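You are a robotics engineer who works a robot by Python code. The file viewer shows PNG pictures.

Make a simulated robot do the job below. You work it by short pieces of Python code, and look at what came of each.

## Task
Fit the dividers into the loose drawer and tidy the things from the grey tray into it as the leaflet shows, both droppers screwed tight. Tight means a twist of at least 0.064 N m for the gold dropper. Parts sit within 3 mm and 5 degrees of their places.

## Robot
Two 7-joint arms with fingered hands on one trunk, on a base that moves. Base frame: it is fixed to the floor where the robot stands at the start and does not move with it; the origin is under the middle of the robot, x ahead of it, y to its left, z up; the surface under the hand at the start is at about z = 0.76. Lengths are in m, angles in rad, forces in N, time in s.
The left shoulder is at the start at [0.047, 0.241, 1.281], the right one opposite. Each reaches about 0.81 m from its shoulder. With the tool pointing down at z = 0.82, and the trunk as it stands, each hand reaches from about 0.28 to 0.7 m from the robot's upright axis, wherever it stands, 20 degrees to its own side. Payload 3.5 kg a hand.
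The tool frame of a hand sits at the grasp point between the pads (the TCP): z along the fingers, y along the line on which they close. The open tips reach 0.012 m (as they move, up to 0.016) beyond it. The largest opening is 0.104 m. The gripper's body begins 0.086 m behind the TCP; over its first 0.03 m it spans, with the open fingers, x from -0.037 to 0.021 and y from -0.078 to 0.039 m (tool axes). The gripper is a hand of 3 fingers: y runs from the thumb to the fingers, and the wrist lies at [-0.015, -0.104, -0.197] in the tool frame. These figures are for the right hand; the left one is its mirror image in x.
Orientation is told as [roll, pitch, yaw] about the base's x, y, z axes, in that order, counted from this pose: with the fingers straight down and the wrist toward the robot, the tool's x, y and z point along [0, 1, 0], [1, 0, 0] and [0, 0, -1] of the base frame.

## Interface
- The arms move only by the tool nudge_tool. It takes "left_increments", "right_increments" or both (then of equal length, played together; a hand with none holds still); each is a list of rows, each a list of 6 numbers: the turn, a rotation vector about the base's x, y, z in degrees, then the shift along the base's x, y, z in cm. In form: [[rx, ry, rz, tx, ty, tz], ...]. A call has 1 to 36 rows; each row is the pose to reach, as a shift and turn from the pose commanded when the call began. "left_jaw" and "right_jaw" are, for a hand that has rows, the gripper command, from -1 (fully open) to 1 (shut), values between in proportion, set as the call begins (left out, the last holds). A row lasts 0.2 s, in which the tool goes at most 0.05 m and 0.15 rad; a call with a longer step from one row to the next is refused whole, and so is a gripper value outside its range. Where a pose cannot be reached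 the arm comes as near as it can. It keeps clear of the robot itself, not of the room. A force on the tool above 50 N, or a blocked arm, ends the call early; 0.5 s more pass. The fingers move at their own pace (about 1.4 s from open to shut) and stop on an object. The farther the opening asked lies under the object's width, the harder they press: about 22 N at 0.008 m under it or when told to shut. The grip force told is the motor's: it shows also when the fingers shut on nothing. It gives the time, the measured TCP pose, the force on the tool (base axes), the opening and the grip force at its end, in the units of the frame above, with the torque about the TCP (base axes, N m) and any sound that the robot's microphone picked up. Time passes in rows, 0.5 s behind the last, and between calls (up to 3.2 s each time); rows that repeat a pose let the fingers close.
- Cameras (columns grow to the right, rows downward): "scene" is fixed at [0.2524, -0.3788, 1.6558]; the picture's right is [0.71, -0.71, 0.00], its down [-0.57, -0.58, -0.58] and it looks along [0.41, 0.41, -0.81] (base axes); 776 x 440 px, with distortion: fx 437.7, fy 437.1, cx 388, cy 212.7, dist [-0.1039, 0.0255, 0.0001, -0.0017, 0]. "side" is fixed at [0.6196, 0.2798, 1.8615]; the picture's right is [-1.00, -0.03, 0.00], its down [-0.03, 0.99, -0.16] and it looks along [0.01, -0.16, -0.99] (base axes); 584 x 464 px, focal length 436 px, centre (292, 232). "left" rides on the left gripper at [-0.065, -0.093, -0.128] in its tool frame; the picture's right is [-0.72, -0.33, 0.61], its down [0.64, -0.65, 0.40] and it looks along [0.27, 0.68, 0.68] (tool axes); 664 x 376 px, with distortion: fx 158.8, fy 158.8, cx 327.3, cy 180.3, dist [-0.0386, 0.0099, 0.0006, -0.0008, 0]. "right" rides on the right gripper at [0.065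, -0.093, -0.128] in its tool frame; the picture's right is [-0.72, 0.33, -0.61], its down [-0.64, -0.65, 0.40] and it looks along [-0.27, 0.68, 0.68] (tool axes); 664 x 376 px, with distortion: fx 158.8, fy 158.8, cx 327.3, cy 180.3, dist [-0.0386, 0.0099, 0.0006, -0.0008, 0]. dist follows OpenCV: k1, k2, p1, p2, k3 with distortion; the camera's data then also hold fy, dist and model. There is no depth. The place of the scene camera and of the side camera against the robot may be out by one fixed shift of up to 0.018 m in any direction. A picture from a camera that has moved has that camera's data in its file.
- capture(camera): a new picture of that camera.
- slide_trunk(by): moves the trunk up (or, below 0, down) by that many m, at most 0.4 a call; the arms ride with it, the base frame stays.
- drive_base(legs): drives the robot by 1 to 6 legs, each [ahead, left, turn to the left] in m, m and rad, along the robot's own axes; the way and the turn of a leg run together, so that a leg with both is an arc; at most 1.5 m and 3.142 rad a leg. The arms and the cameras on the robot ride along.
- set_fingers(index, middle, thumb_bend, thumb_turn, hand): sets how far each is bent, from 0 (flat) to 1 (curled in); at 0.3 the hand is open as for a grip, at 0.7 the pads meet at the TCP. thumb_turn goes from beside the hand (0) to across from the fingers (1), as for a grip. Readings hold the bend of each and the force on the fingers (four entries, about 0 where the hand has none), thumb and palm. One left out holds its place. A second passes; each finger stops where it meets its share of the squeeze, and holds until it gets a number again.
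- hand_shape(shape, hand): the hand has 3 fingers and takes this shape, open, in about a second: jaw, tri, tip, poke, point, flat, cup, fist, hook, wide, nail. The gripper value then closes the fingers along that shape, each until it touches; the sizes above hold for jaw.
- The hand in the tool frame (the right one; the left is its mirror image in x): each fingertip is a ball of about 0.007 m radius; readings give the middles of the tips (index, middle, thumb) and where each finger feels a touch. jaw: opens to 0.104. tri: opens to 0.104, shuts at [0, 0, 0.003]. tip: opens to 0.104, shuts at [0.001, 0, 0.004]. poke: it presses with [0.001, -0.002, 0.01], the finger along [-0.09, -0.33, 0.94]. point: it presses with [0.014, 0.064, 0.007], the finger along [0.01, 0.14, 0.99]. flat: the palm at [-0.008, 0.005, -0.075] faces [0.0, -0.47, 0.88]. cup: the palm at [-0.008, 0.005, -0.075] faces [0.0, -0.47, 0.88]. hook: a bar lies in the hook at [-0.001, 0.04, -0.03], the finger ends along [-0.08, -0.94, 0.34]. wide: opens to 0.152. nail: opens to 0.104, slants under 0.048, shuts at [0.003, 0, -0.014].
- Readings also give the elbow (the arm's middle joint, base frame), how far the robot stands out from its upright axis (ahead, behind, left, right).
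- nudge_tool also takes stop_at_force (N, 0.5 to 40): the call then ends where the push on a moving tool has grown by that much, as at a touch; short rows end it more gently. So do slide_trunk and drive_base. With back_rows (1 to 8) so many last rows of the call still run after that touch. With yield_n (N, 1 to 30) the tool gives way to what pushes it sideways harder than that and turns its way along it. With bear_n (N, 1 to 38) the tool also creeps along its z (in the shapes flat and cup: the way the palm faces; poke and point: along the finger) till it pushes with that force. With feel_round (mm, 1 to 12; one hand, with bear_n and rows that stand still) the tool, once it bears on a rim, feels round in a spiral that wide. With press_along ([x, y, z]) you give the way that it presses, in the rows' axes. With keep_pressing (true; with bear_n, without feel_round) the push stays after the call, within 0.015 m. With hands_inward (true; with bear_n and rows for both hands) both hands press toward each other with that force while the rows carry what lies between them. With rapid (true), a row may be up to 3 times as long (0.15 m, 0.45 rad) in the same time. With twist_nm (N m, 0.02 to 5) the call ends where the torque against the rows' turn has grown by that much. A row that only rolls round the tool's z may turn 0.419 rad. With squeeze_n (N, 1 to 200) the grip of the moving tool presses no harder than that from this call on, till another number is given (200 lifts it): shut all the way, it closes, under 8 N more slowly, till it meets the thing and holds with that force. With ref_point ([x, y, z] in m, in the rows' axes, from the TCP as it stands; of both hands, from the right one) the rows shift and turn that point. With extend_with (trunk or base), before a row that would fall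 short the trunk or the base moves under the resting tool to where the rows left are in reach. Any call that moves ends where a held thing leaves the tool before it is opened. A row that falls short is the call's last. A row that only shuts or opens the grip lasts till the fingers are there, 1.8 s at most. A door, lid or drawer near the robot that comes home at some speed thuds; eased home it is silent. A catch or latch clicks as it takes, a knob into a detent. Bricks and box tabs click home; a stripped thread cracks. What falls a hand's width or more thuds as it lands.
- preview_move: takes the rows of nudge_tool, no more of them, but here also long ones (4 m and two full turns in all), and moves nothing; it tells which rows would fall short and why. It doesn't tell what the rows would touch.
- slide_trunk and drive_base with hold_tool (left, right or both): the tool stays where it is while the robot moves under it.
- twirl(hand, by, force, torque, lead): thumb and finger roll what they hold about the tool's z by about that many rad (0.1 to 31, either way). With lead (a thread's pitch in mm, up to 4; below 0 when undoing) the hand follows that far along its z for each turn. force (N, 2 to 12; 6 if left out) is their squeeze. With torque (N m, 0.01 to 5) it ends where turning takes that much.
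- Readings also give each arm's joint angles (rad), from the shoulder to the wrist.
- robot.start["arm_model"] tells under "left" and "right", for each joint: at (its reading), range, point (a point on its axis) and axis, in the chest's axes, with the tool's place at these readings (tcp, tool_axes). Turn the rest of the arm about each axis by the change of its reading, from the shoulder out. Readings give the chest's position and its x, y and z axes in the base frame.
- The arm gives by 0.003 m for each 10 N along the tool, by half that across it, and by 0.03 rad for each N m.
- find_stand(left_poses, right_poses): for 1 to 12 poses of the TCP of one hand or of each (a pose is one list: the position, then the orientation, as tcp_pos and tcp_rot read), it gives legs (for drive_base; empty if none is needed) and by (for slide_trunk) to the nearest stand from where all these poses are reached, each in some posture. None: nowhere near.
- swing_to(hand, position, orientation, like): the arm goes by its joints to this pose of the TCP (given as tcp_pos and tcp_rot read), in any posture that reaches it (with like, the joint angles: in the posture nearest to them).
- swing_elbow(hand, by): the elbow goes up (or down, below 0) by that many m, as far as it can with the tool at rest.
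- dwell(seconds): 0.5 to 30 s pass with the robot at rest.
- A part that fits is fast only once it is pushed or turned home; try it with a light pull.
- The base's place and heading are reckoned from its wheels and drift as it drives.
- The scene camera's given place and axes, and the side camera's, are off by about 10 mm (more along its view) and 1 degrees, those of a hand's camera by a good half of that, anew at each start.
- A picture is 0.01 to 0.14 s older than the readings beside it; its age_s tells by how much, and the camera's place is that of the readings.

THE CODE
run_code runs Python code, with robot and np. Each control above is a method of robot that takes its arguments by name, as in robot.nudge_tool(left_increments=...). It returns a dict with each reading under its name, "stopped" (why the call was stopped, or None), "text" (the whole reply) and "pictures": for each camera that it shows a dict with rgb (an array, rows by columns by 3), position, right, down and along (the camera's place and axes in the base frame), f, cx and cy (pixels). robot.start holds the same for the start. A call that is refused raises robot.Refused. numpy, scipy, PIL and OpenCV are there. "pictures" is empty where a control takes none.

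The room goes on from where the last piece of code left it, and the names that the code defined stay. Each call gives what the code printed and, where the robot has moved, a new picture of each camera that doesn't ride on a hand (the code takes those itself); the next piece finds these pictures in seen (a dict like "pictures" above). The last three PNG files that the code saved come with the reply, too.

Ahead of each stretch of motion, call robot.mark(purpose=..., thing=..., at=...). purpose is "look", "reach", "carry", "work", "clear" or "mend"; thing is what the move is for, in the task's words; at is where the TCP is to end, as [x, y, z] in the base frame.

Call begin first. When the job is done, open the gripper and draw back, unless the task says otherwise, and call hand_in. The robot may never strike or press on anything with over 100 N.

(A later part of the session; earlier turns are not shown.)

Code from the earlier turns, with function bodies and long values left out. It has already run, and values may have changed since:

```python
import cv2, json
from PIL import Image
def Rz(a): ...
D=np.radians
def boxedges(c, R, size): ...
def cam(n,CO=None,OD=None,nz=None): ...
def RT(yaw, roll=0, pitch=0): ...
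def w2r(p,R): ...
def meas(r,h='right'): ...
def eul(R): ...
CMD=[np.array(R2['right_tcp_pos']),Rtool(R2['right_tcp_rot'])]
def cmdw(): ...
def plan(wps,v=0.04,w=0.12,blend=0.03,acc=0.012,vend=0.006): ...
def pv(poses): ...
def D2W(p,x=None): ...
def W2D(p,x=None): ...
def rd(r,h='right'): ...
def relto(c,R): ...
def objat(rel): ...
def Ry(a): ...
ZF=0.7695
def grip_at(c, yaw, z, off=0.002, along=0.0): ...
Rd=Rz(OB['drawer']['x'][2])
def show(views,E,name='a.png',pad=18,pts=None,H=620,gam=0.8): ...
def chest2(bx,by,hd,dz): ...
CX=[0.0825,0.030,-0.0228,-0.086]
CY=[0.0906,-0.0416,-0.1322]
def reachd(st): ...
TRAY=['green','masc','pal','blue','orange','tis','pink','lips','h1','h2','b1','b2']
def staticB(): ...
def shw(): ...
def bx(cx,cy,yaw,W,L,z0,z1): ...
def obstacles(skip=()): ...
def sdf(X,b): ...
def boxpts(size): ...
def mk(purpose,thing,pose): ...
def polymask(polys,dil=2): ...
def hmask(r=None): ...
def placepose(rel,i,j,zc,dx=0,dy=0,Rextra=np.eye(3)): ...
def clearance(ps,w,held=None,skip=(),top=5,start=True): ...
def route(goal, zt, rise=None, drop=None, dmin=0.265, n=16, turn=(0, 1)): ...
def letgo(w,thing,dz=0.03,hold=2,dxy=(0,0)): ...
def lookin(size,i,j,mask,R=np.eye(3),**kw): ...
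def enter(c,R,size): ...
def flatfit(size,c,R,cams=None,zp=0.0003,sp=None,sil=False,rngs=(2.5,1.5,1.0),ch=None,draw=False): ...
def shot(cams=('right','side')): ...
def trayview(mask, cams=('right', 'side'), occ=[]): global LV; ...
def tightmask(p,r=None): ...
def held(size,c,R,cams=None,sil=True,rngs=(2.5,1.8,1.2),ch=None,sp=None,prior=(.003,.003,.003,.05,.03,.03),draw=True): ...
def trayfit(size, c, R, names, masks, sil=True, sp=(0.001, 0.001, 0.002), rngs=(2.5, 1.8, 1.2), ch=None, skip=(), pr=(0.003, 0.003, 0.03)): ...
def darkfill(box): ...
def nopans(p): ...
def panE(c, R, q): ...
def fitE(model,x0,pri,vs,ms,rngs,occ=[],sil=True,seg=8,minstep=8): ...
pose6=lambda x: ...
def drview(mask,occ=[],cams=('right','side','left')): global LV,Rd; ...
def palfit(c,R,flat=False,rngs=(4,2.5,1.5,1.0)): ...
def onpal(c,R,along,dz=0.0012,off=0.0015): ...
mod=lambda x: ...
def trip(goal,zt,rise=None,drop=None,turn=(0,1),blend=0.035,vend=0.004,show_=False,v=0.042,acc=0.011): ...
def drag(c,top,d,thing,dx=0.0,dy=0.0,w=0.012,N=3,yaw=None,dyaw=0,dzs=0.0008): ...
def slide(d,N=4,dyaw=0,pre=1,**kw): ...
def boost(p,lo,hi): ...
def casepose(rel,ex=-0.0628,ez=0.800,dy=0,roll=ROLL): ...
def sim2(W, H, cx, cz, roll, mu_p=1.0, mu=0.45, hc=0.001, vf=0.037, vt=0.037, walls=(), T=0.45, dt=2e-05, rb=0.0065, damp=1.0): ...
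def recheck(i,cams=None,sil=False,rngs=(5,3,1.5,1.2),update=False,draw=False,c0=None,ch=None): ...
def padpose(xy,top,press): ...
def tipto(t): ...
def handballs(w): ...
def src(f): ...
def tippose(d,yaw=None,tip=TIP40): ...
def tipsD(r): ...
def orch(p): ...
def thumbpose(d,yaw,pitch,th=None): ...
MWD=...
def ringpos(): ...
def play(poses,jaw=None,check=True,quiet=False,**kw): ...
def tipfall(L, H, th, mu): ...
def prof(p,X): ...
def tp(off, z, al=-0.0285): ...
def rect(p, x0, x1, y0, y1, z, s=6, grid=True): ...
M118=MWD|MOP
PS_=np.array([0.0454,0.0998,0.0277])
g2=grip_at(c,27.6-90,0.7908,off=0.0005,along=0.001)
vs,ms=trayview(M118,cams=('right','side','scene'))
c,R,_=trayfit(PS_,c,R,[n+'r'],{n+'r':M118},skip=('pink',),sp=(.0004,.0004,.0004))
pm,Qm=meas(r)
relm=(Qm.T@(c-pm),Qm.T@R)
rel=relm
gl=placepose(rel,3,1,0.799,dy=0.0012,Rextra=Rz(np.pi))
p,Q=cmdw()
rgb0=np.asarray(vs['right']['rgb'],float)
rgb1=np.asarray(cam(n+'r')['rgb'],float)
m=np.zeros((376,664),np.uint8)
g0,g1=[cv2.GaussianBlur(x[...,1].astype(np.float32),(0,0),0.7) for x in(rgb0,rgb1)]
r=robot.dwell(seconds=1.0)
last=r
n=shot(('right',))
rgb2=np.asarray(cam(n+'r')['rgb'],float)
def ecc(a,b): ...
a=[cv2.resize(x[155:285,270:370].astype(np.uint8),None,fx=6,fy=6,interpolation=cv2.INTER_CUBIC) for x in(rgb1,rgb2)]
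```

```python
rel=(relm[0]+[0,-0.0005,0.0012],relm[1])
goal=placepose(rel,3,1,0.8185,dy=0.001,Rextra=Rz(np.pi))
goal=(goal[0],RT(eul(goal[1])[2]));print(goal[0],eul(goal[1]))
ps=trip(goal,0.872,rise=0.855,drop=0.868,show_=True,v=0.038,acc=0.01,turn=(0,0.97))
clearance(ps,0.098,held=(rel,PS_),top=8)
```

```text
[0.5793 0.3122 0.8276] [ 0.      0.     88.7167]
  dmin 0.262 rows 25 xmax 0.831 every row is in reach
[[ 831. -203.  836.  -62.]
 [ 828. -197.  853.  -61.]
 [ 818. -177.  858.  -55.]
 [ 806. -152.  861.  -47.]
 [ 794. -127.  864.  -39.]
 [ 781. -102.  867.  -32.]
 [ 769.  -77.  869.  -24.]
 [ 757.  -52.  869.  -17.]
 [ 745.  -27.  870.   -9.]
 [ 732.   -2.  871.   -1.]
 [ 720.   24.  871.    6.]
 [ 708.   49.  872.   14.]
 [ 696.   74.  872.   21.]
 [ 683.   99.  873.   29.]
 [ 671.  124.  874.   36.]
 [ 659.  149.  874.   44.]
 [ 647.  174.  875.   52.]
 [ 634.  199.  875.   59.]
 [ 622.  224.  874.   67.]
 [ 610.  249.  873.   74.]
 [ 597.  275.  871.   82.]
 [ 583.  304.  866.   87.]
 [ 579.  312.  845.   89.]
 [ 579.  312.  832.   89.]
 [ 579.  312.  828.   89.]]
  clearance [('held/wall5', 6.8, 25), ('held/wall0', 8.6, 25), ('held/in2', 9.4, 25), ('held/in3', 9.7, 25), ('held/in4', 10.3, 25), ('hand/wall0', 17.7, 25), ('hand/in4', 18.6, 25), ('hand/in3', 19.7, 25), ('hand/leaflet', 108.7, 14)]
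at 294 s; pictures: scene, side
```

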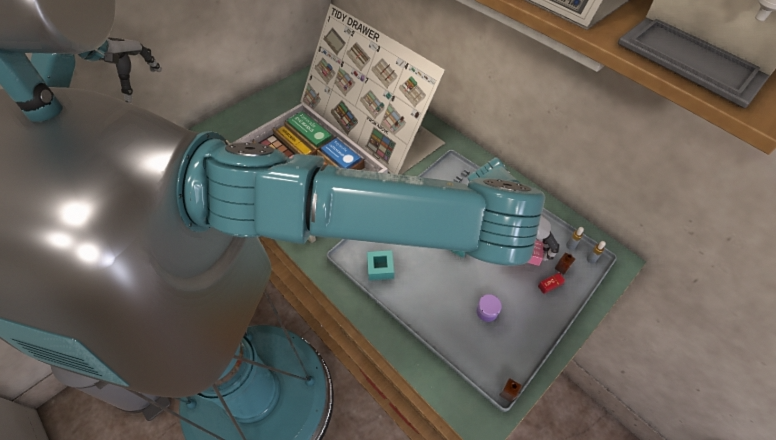

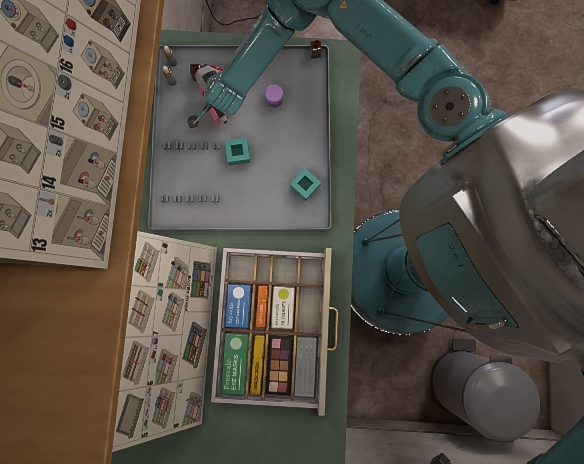

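```python
r=play(ps)
vs,ms=drview(M118,occ=[objat(rel)+(PS_,)])
c,R=objat(rel);R=R@Rz(np.pi)
c,R=held(PS_,c,R,sil=True,rngs=(4,2.5,1.8,1.2),prior=(.003,.003,.003,.04,.06,.03))
```

```text
t 299.6 stop None | W [0.5782 0.3109 0.8278] rot [ 0.23  0.63 88.62] F [0.2, -0.2, -1.3]  M [0.02, -0.02, 0.01] w 0.0972 g 10.1
   tips [[0.0063, 0.0552, 0.0038], [-0.011, 0.0528, 0.004], [-0.0007, -0.0579, 0.0024]] ff [6.2, 6.2, 0.1, 0.0, 11.7, 0.1] touch [[0.0069, 0.0484, -0.0025], [-0.0113, 0.0478, 0.0041], [0.0002, -0.0507, -0.0015]]
   elbow [0.6635, -0.0389, 1.1275] q [1.271, 0.738, -1.826, 1.998, 0.665, -0.684, 0.649]
   rows 25 err mm [-1.  -1.2  0.2] deg [-0.62  0.24 -0.09]
  drawer moved mm [0.02 0.08] deg -0.03 cam noise [ 0.3 -0.4  0.8 -0.6 -0.1  0.2  0.6  1.2 -0.2 -0.4  0.2 -0.5]
  fit {'right': (12, 0.18), 'left': (13, 0.17)} sd mm [0.7 0.6 1.8] deg [1.83 2.88 0.63]
  in drawer: c mm [-87.4 -42.1 820.7] tilt x,y / yaw [ 2.26  0.79 -1.76] [45.4 99.8 27.7]
at 300 s; pictures: scene, side, a.png
```

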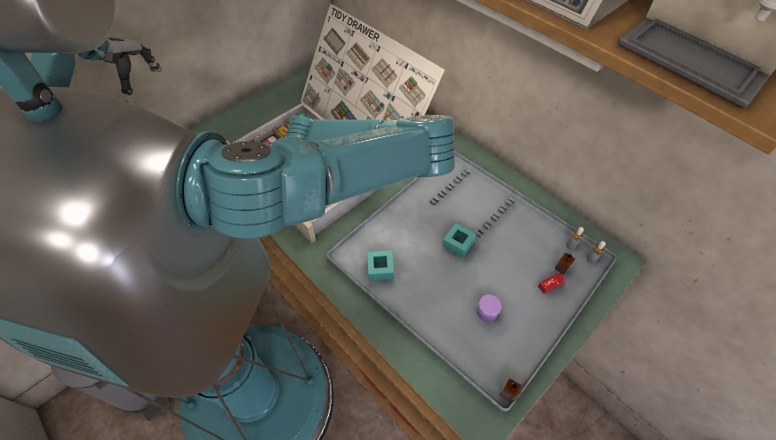

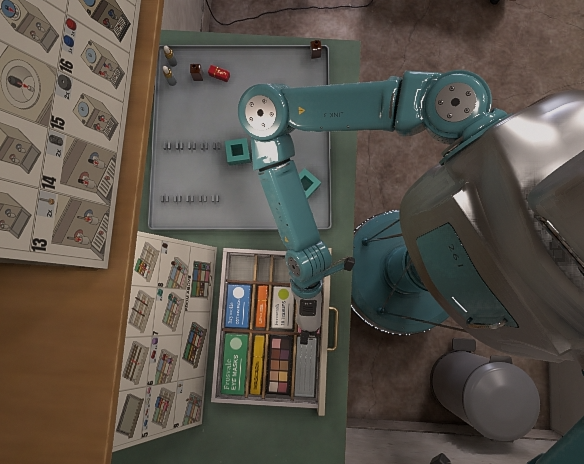

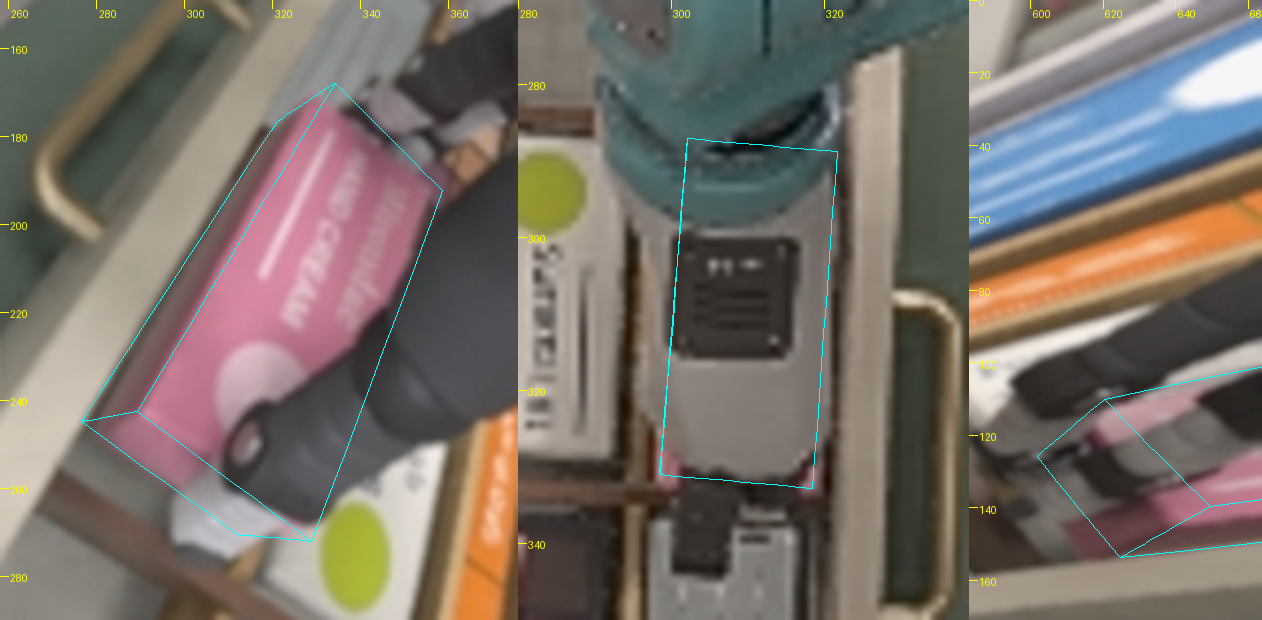

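```python
def pinkch(p):
    q=dict(p);a=np.asarray(p['rgb'],float);g=np.clip((a[...,0]-a[...,1])*3,0,255);q['rgb']=np.stack([g,g,0.35*a.mean(2)],-1);return q
pm,Qm=meas(r);c,R=pm+Qm@(relm[0]+[0,-0.0005,0.003]),Qm@relm[1]@Rz(np.pi)
MPK=polymask([[(296,272),(298,258),(309,250),(314,240),(328,235),(338,222),(352,198),(372,178),(340,168),(346,146),(372,134),(440,143),(530,172),(580,150),(664,146),(664,376),(520,376),(490,300),(430,268),(405,232),(372,268),(340,292),(308,282)],[(338,170),(362,188),(372,178),(360,150)]],dil=1)
ms['right']=MPK
c,R=held(PS_,c,R,sil=True,rngs=(3,2,1.5,1.2),prior=(.003,.003,.003,.04,.1,.03),ch=pinkch)
```

```text
fit {'right': (16, 0.04), 'left': (1, 0.01)} sd mm [0.5 0.2 0.8] deg [1.22 1.78 0.51]
  in drawer: c mm [-85.5 -40.3 815.9] tilt x,y / yaw [-0.69 -4.81 -0.14] [45.4 99.8 27.7]
at 300 s; pictures: a.png
```

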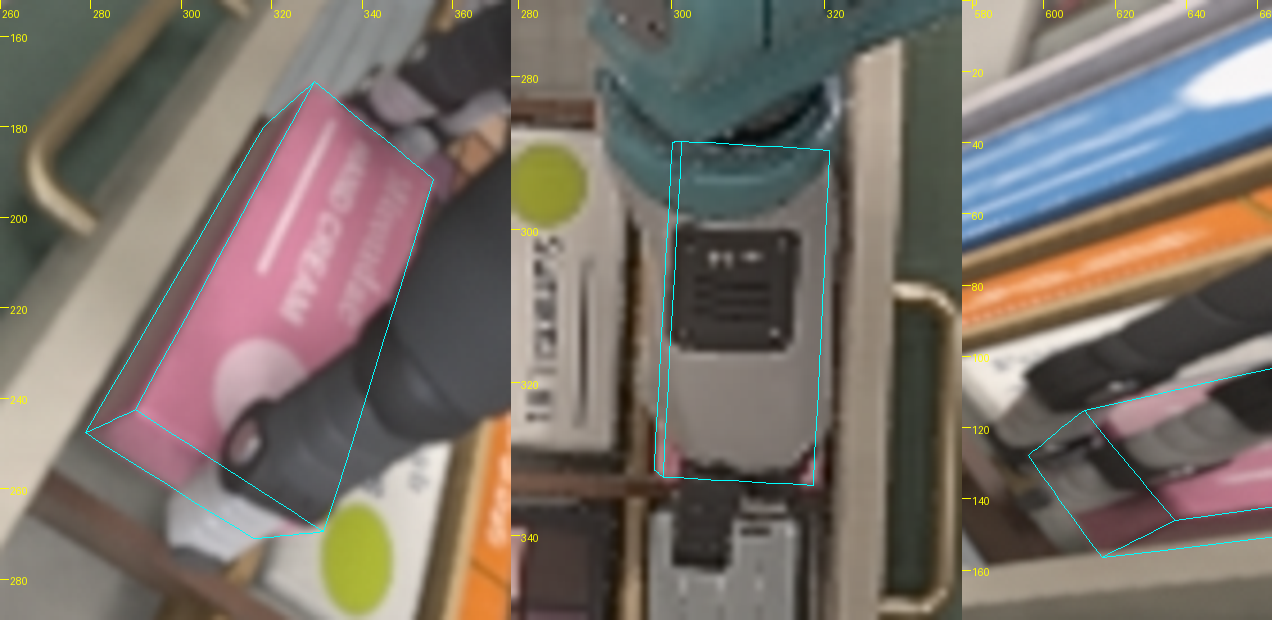

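```python
rel=relto(c,R)
gl=placepose(rel,3,1,0.7978,dy=0.0005,dx=0.0,Rextra=Ry(-0.8));print(gl[0],eul(gl[1]))
ps=plan([gl],v=0.01,acc=0.004,vend=0.003)
clearance(ps,0.098,held=(rel,PS_),top=6)
r=play(ps);print(tipsD(r))
vs,ms=drview(MPK,occ=[objat(rel)+(PS_,)])
c,R=held(PS_,*objat(rel),sil=True,rngs=(3,2,1.5,1.2),prior=(.003,.003,.002,.03,.05,.03),ch=pinkch)
```

```text
[0.5795 0.3112 0.8095] [ 4.005  -0.7109 88.8697]
  clearance [('hand/in4', -0.4, 4), ('hand/in3', 2.5, 4), ('held/in2', 3.5, 2), ('held/in3', 4.1, 1), ('held/wall5', 4.5, 4), ('held/in4', 5.9, 4)]
t 300.8 stop None | W [0.5788 0.3099 0.8079] rot [ 4.01 -0.17 88.62] F [1.1, -0.9, 1.0]  M [0.13, 0.0, -0.01] w 0.0976 g 10.0
   tips [[0.0063, 0.0552, 0.0038], [-0.011, 0.0528, 0.004], [0.0015, -0.0573, 0.0021]] ff [6.4, 8.8, 0.1, 0.0, 12.5, 0.1] touch [[0.0062, 0.0476, -0.0025], [-0.0116, 0.0508, 0.0063], [0.0009, -0.0509, -0.0017]]
   elbow [0.6643, -0.0445, 1.1244] q [1.25, 0.74, -1.85, 1.92, 0.735, -0.565, 0.593]
   rows 4 err mm [-0.7 -1.3 -1.6] deg [-0.54  0.02 -0.25]
[[-92.1  14.4 804.7]
 [-74.9  12.  803.3]
 [-87.1 -98.1 805.7]]
  drawer moved mm [-0.02 -0.04] deg 0.01 cam noise [-0.4 -0.2  0.1  0.2 -0.1 -0.9  0.7  1.2 -0.1 -0.4  0.2 -0.5]
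  fit {'right': (15, 0.06)} sd mm [0.5 0.5 1.3] deg [1.32 1.62 0.56]
  in drawer: c mm [-84.6 -41.5 797.4] tilt x,y / yaw [-0.2  -1.95 -0.24] [45.4 99.8 27.7]
at 301 s; pictures: scene, side, a.png
```

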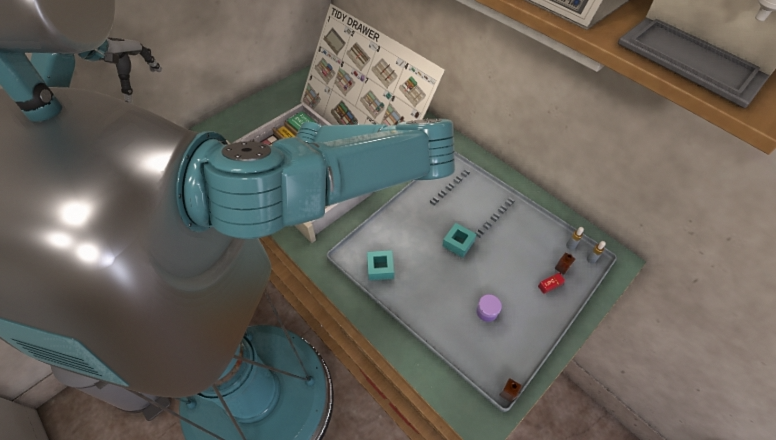

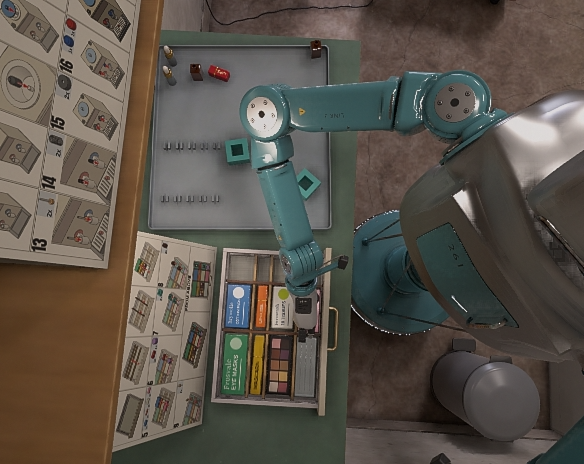

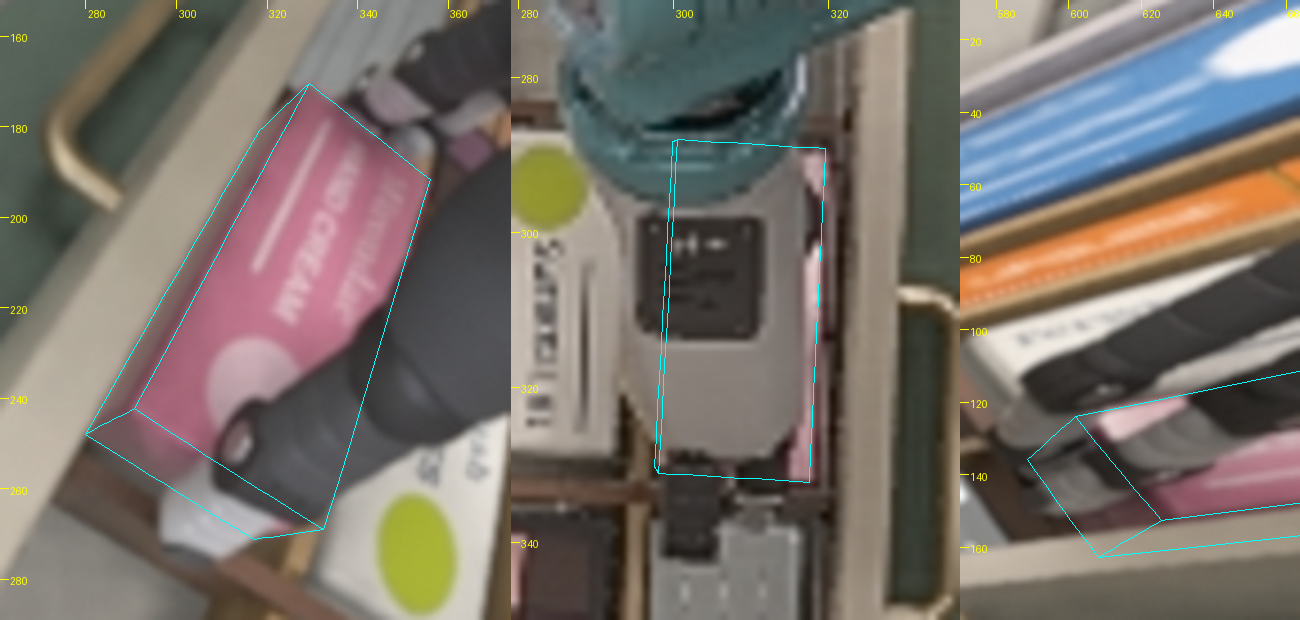

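```python
p,Q=cmdw();r=play([(p+Rd@[-0.0003,0.0012,0.0008],Q)]);print(tipsD(r))
r=letgo(0.110,'pink box',dz=0.04)
c=D2W(np.array([CX[3],CY[1],ZF+PS_[2]/2]))
vs,ms=drview(M118,occ=[(c,Rd,PS_)])
c,R=flatfit(PS_,c,Rd,rngs=(4,2.5,1.5,1.0),draw=False,sil=True,ch=pinkch)
rows=[rect(cam(k),-0.12,-0.052,-0.11,0.028,ZF+PS_[2],s=7) for k in(LV[2]+'r',LV[2]+'side',LV[2]+'l')]
Image.fromarray(np.vstack(rows)).save('c.png')
```

```text
t 301.2 stop None | W [0.5777 0.3098 0.8089] rot [ 3.9  -0.17 88.57] F [0.2, -1.0, 0.9]  M [0.02, -0.02, -0.01] w 0.0977 g 9.6
   tips [[0.0063, 0.0552, 0.0038], [-0.011, 0.0528, 0.004], [0.0015, -0.0573, 0.0021]] ff [6.5, 7.8, 0.0, 0.0, 12.5, 0.0] touch [[0.0055, 0.0483, -0.004], [-0.0115, 0.049, 0.0047], [0.0014, -0.0508, -0.002]]
   elbow [0.6643, -0.0445, 1.1244] q [1.246, 0.738, -1.847, 1.922, 0.73, -0.569, 0.597]
   rows 1 err mm [-1.5 -2.6 -1.4] deg [-0.54 -0.1  -0.3 ]
[[-93.1  14.3 805.7]
 [-75.9  11.9 804.3]
 [-88.2 -98.2 806.7]]
t 303.9 stop None | W [0.5778 0.3114 0.8479] rot [ 3.9  -0.06 88.68] F [0.7, 0.0, -0.8]  M [-0.03, -0.02, -0.03] w 0.1105 g 0.1
   tips [[0.0067, 0.0615, 0.0015], [-0.0124, 0.0623, 0.0031], [0.0001, -0.0627, 0.0001]] ff [0.0, 0.1, 0.0, 0.0, 0.0, 0.1] touch [None, None, None]
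   elbow [0.6737, -0.0439, 1.1478] q [1.358, 0.77, -1.857, 2.021, 0.808, -0.627, 0.611]
   rows 6 err mm [-1.4 -1.  -2.4] deg [-0.66 -0.09 -0.19]
  drawer moved mm [0.   0.03] deg -0.01 cam noise [-0.4  0.7  0.6 -0.7 -0.7 -0.7  0.6  1.2 -0.1 -0.4  0.3 -0.5]
  fit {'right': (6, 0.13), 'left': (2, 0.49)} sd mm [0.7 0.5 0.3] deg [0.06 0.06 1.19]
  in drawer: c mm [-87.5 -43.8 783.3] tilt x,y / yaw [-0.    0.    0.79] [45.4 99.8 27.7]
at 304 s; pictures: scene, side, c.png
```

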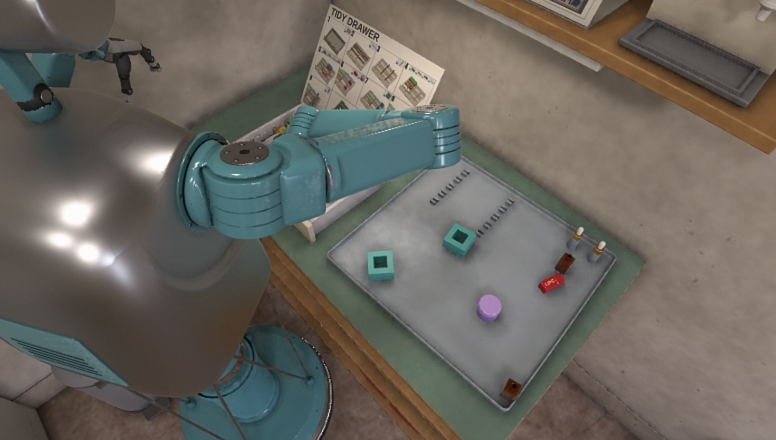

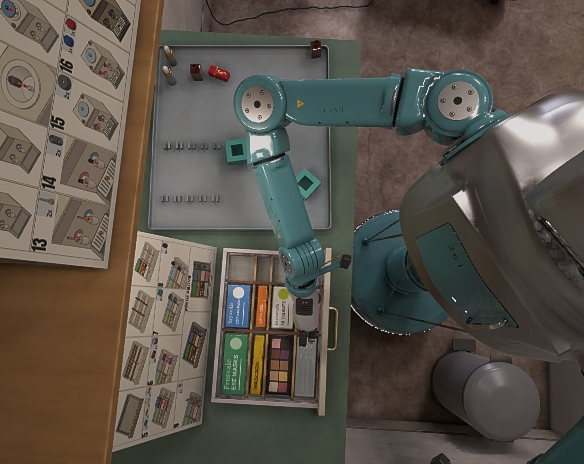

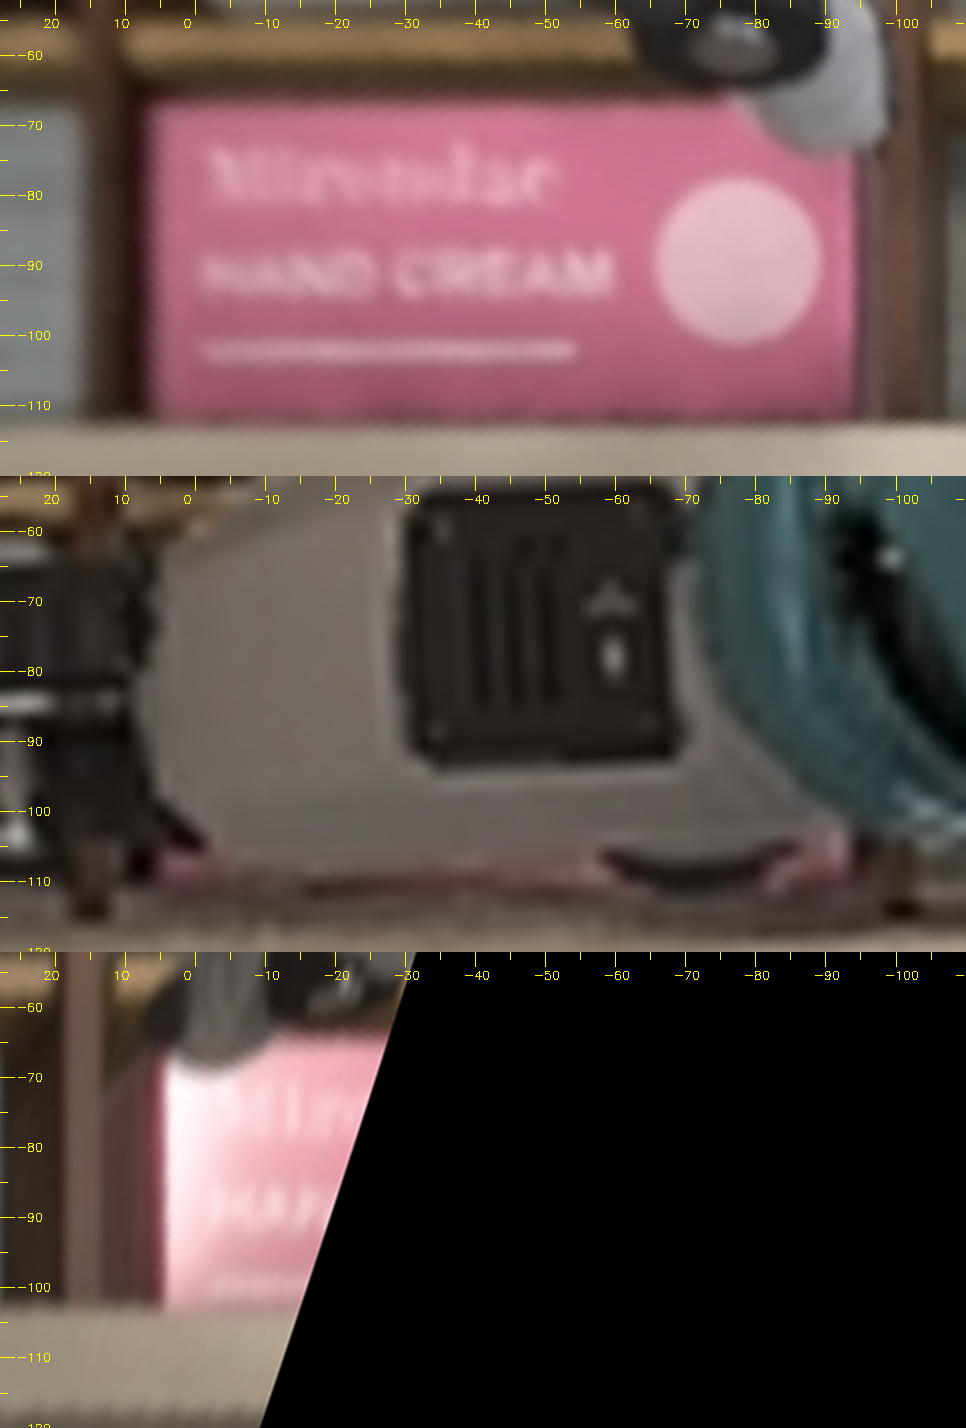

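```python
enter(D2W(np.array([-0.0878,-0.0443,ZF+PS_[2]/2])),Rd,PS_)
zt=ZF+PS_[2]
gh=thumbpose([-0.087,-0.047,zt+0.007+0.0035],85,-8)
g1=(gh[0]+[0,-0.01,0.028],gh[1])
ps=plan([g1,gh],v=0.035,w=0.12,acc=0.011,vend=0.004,blend=0.025);print(len(ps),pv(ps))
for k,(pp_,QQ) in enumerate(ps):
    w=min(0.152,0.11+0.2*(k+1)*0.074);yt=w/2+0.007;z_=np.interp(w,[0.06,0.104,0.152],[0.004,0.003,-0.014])
    print(k,round(w,3),'thumb',(W2D(pp_+QQ@[0,-yt,z_])*1000).round(0),'idx',(W2D(pp_+QQ@[0.006,yt,z_])*1000).round(0))
mk('mend','pink box',gh)
r=play(ps,jaw=0.152);print(tipsD(r))
vs,ms=drview(MWD);n0=LV[2]
rows=[rect(cam(k),-0.12,-0.052,-0.11,0.028,zt,s=7) for k in(LV[2]+'r',LV[2]+'side')]
Image.fromarray(np.vstack(rows)).save('c.png')
```

```text
6 every row is in reach
0 0.125 thumb [-85. -99. 850.] idx [-90.  40. 855.]
1 0.14 thumb [-85. -88. 848.] idx [-88.  65. 858.]
2 0.152 thumb [-86. -67. 840.] idx [-84.  97. 859.]
3 0.152 thumb [-87. -52. 822.] idx [-83. 112. 846.]
4 0.152 thumb [-87. -48. 810.] idx [-83. 117. 833.]
5 0.152 thumb [-87. -46. 807.] idx [-83. 118. 830.]
t 305.4 stop None | W [0.5833 0.3866 0.8034] rot [-0.   -7.33 84.96] F [0.6, 0.2, 1.1]  M [-0.01, 0.02, 0.0] w 0.152 g 0.0
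   tips [[0.0062, 0.083, -0.0157], [-0.0107, 0.0834, -0.0132], [0.0008, -0.0835, -0.0147]] ff [0.0, 0.0, 0.1, 0.1, 0.0, 0.0] touch [None, None, None]
   elbow [0.6509, 0.0023, 1.0867] q [1.129, 0.56, -1.719, 1.763, 0.475, -0.595, 0.763]
   rows 6 err mm [-0.9 -1.6 -1.4] deg [-0.66  0.06 -0.04]
[[-84.1 116.6 829.6]
 [-67.2 116.2 827.1]
 [-89.  -48.5 807.3]]
  drawer moved mm [ 0.03 -0.04] deg 0.02 cam noise [-0.3  0.4  0.2 -0.3 -0.1 -0.5  0.5  1.1 -0.  -0.4  0.2 -0.5]
at 305 s; pictures: scene, side, c.png
```

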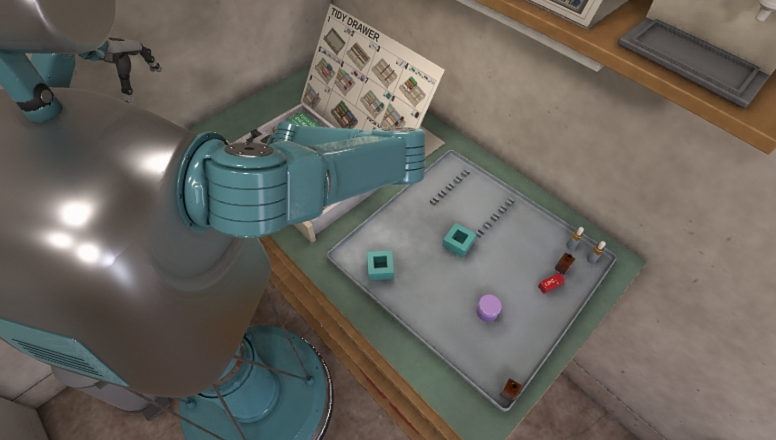

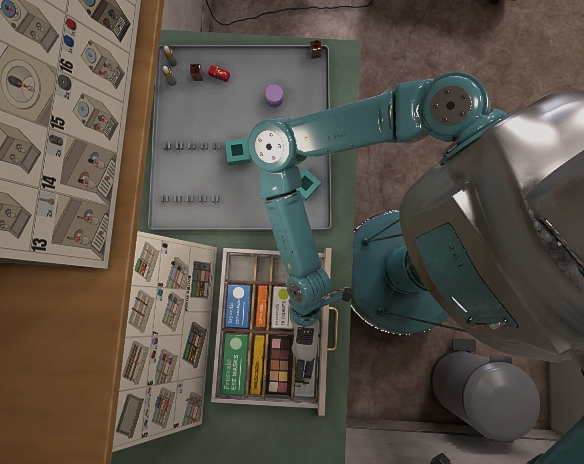

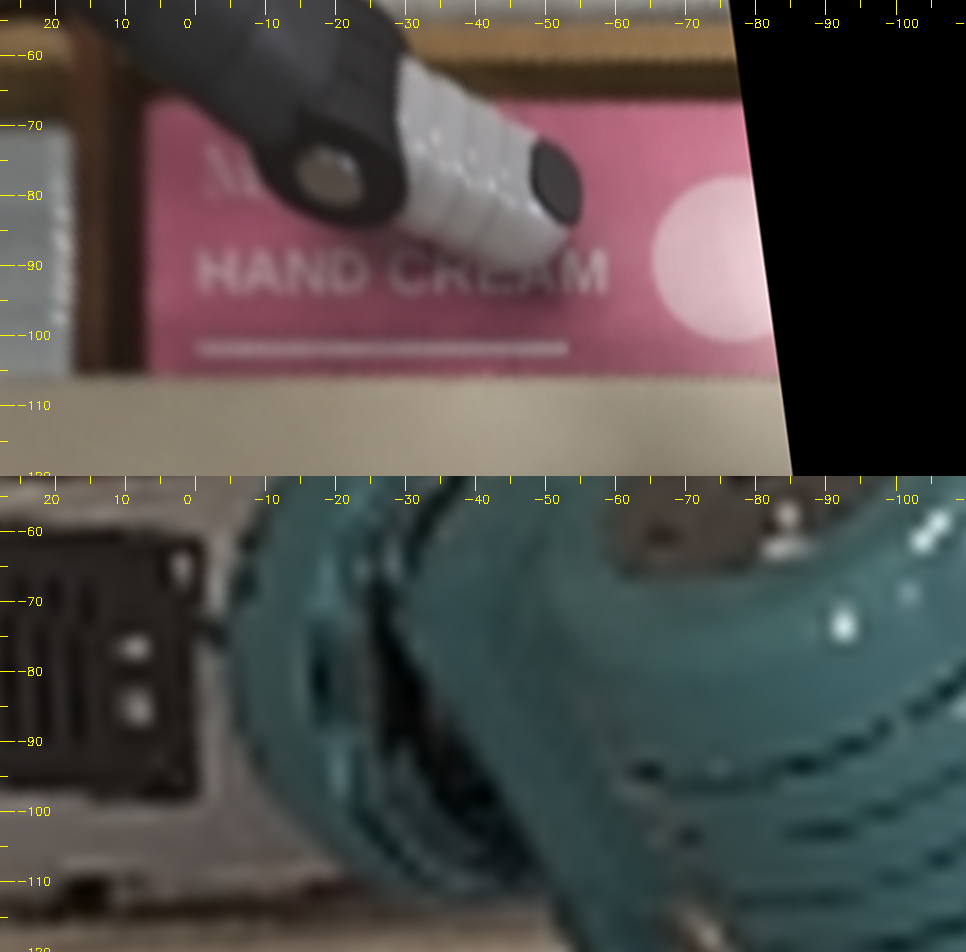

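```python
p,Q2=cmdw();p2=p+[0,0,-0.0035];dd=Rd@[0.0030,0.0024,0]
mk('mend','pink box',(p2+dd,Q2))
r=play([(p2,Q2)]*3+[(p2+dd*s,Q2) for s in(0.33,0.67,1)],bear_n=3,press_along=[0,0,-1]);print(tipsD(r))
vs,ms=drview(MWD)
rows=[rect(cam(k),-0.12,-0.052,-0.11,0.028,zt,s=7) for k in(n0+'r',LV[2]+'r')]
Image.fromarray(np.vstack(rows)).save('c.png')
```

```text
t 307.1 stop None | W [0.5864 0.3889 0.7986] rot [ 0.11 -6.93 85.07] F [-0.6, -1.4, 2.7]  M [-0.24, 0.03, -0.03] w 0.152 g 0.1
   tips [[0.0062, 0.083, -0.0157], [-0.0107, 0.0834, -0.0132], [0.0014, -0.0841, -0.015]] ff [0.0, 0.0, 0.1, 0.0, 3.1, 0.0] touch [None, None, [0.0009, -0.0852, -0.0088]]
   elbow [0.6488, 0.0067, 1.0855] q [1.131, 0.548, -1.724, 1.737, 0.489, -0.586, 0.752]
   rows 6 err mm [-0.9 -1.6 -2.7] deg [-1.05  0.21  0.09]
[[-81.2 119.2 824.2]
 [-64.3 118.8 821.7]
 [-86.5 -46.6 803.3]]
  drawer moved mm [-0.  0.] deg 0.01 cam noise [ 0.3  0.3  0.2 -0.4  0.  -0.3  0.4  1.1  0.  -0.4  0.2 -0.5]
at 307 s; pictures: scene, side, c.png
```

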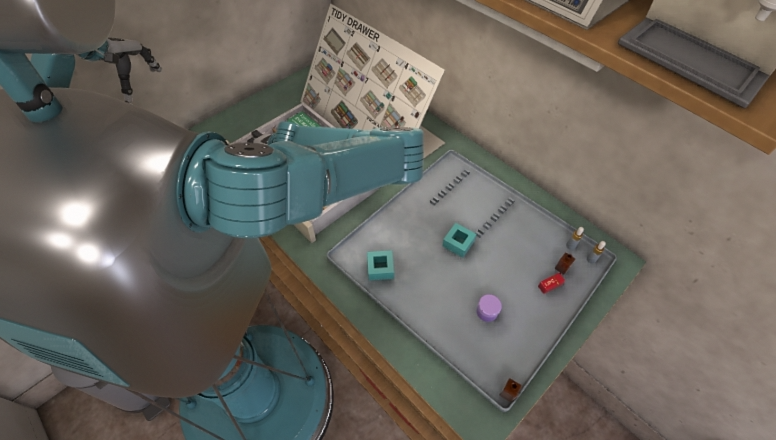

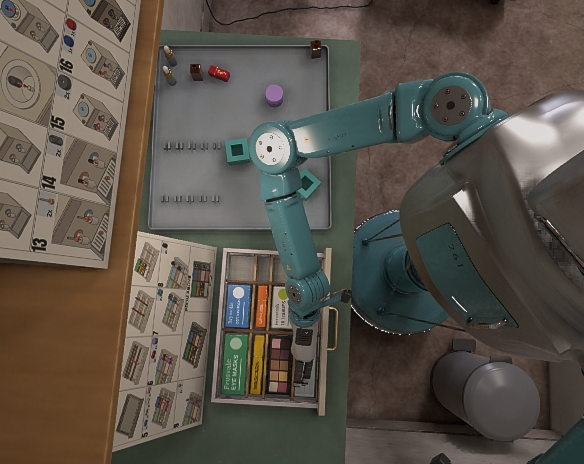

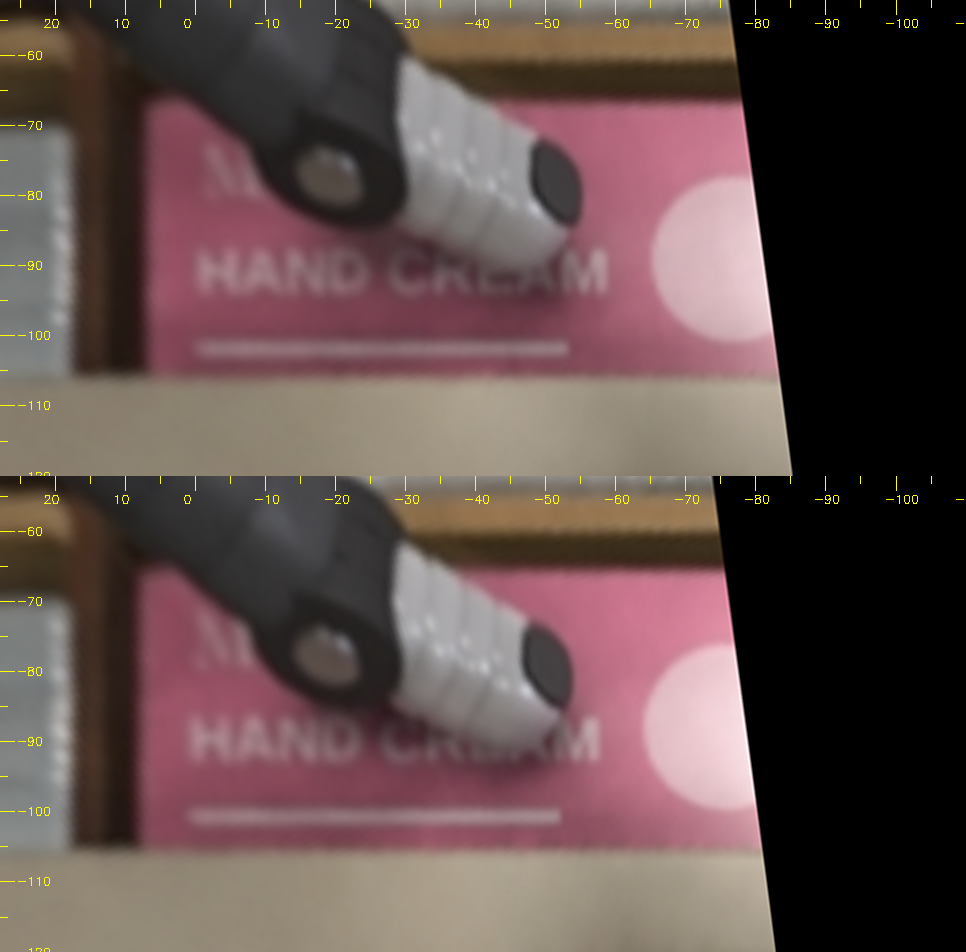

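```python
pm,Qm=meas(r);pc=p2+dd;pc[2]=pm[2]+0.001
CMD[:]=w2r(pc,Q2)
d2=Rd@[0.0011,0.0001,0]
ps=[(pc+d2,Q2),(pc+d2,Q2),(pc+d2+[0,0,0.004],Q2),(pc+d2+[0,0,0.016],Q2),(pc+d2+[0.002,-0.004,0.036],Q2),(pc+d2+[0.006,-0.012,0.056],Q2),(pc+d2+[0.008,-0.016,0.064],Q2)]
r=play(ps);print(tipsD(r))
vs,ms=drview(MWD)
rows=[rect(cam(k),-0.12,-0.052,-0.11,0.028,zt,s=7) for k in(n0+'r',LV[2]+'r')]
Image.fromarray(np.vstack(rows)).save('c.png')
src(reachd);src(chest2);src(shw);print(last['text'])
```

```text
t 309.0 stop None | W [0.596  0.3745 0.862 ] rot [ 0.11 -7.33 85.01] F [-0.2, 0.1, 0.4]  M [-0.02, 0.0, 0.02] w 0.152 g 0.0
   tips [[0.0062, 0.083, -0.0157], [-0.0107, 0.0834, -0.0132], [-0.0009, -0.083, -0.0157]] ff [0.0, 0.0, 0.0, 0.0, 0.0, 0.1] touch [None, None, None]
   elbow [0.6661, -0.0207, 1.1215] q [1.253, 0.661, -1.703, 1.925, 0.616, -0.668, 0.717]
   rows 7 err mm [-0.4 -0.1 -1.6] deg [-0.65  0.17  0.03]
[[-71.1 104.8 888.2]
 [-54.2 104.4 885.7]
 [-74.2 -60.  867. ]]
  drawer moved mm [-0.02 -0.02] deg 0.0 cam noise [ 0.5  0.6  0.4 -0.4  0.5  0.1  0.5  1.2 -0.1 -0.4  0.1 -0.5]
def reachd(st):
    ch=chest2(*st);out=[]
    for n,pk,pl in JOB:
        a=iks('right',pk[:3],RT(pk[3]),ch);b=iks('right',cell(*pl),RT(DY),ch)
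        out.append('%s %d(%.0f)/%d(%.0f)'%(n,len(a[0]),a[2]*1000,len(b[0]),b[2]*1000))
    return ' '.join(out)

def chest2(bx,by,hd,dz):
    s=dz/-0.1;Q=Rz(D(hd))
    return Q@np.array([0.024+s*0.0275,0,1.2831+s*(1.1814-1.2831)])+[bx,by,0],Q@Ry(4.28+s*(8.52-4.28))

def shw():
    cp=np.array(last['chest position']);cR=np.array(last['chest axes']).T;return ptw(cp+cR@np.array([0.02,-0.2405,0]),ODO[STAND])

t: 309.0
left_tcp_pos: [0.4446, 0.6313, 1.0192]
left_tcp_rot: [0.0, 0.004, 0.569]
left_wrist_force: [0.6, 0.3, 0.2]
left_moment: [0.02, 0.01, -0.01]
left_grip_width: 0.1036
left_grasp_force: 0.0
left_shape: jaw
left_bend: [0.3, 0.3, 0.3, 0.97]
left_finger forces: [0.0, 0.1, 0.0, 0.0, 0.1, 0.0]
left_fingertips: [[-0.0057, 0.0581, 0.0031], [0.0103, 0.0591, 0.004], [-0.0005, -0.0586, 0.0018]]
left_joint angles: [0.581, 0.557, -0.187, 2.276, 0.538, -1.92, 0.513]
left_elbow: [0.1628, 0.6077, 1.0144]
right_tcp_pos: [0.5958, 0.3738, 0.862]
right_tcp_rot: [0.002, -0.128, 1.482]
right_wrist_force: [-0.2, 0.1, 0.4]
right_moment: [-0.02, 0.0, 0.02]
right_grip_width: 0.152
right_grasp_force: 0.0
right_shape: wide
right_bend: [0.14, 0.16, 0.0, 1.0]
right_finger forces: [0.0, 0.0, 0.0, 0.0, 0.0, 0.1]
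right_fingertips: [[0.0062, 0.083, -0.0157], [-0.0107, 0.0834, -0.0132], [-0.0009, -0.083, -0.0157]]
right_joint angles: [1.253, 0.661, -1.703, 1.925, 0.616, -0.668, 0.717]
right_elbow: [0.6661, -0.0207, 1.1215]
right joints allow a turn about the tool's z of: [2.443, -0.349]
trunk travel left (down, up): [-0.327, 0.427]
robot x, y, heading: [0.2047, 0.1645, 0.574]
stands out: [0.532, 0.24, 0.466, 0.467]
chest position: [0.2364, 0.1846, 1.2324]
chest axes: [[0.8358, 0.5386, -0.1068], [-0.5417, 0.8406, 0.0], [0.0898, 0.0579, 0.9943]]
at 309 s; pictures: scene, side, c.png
```

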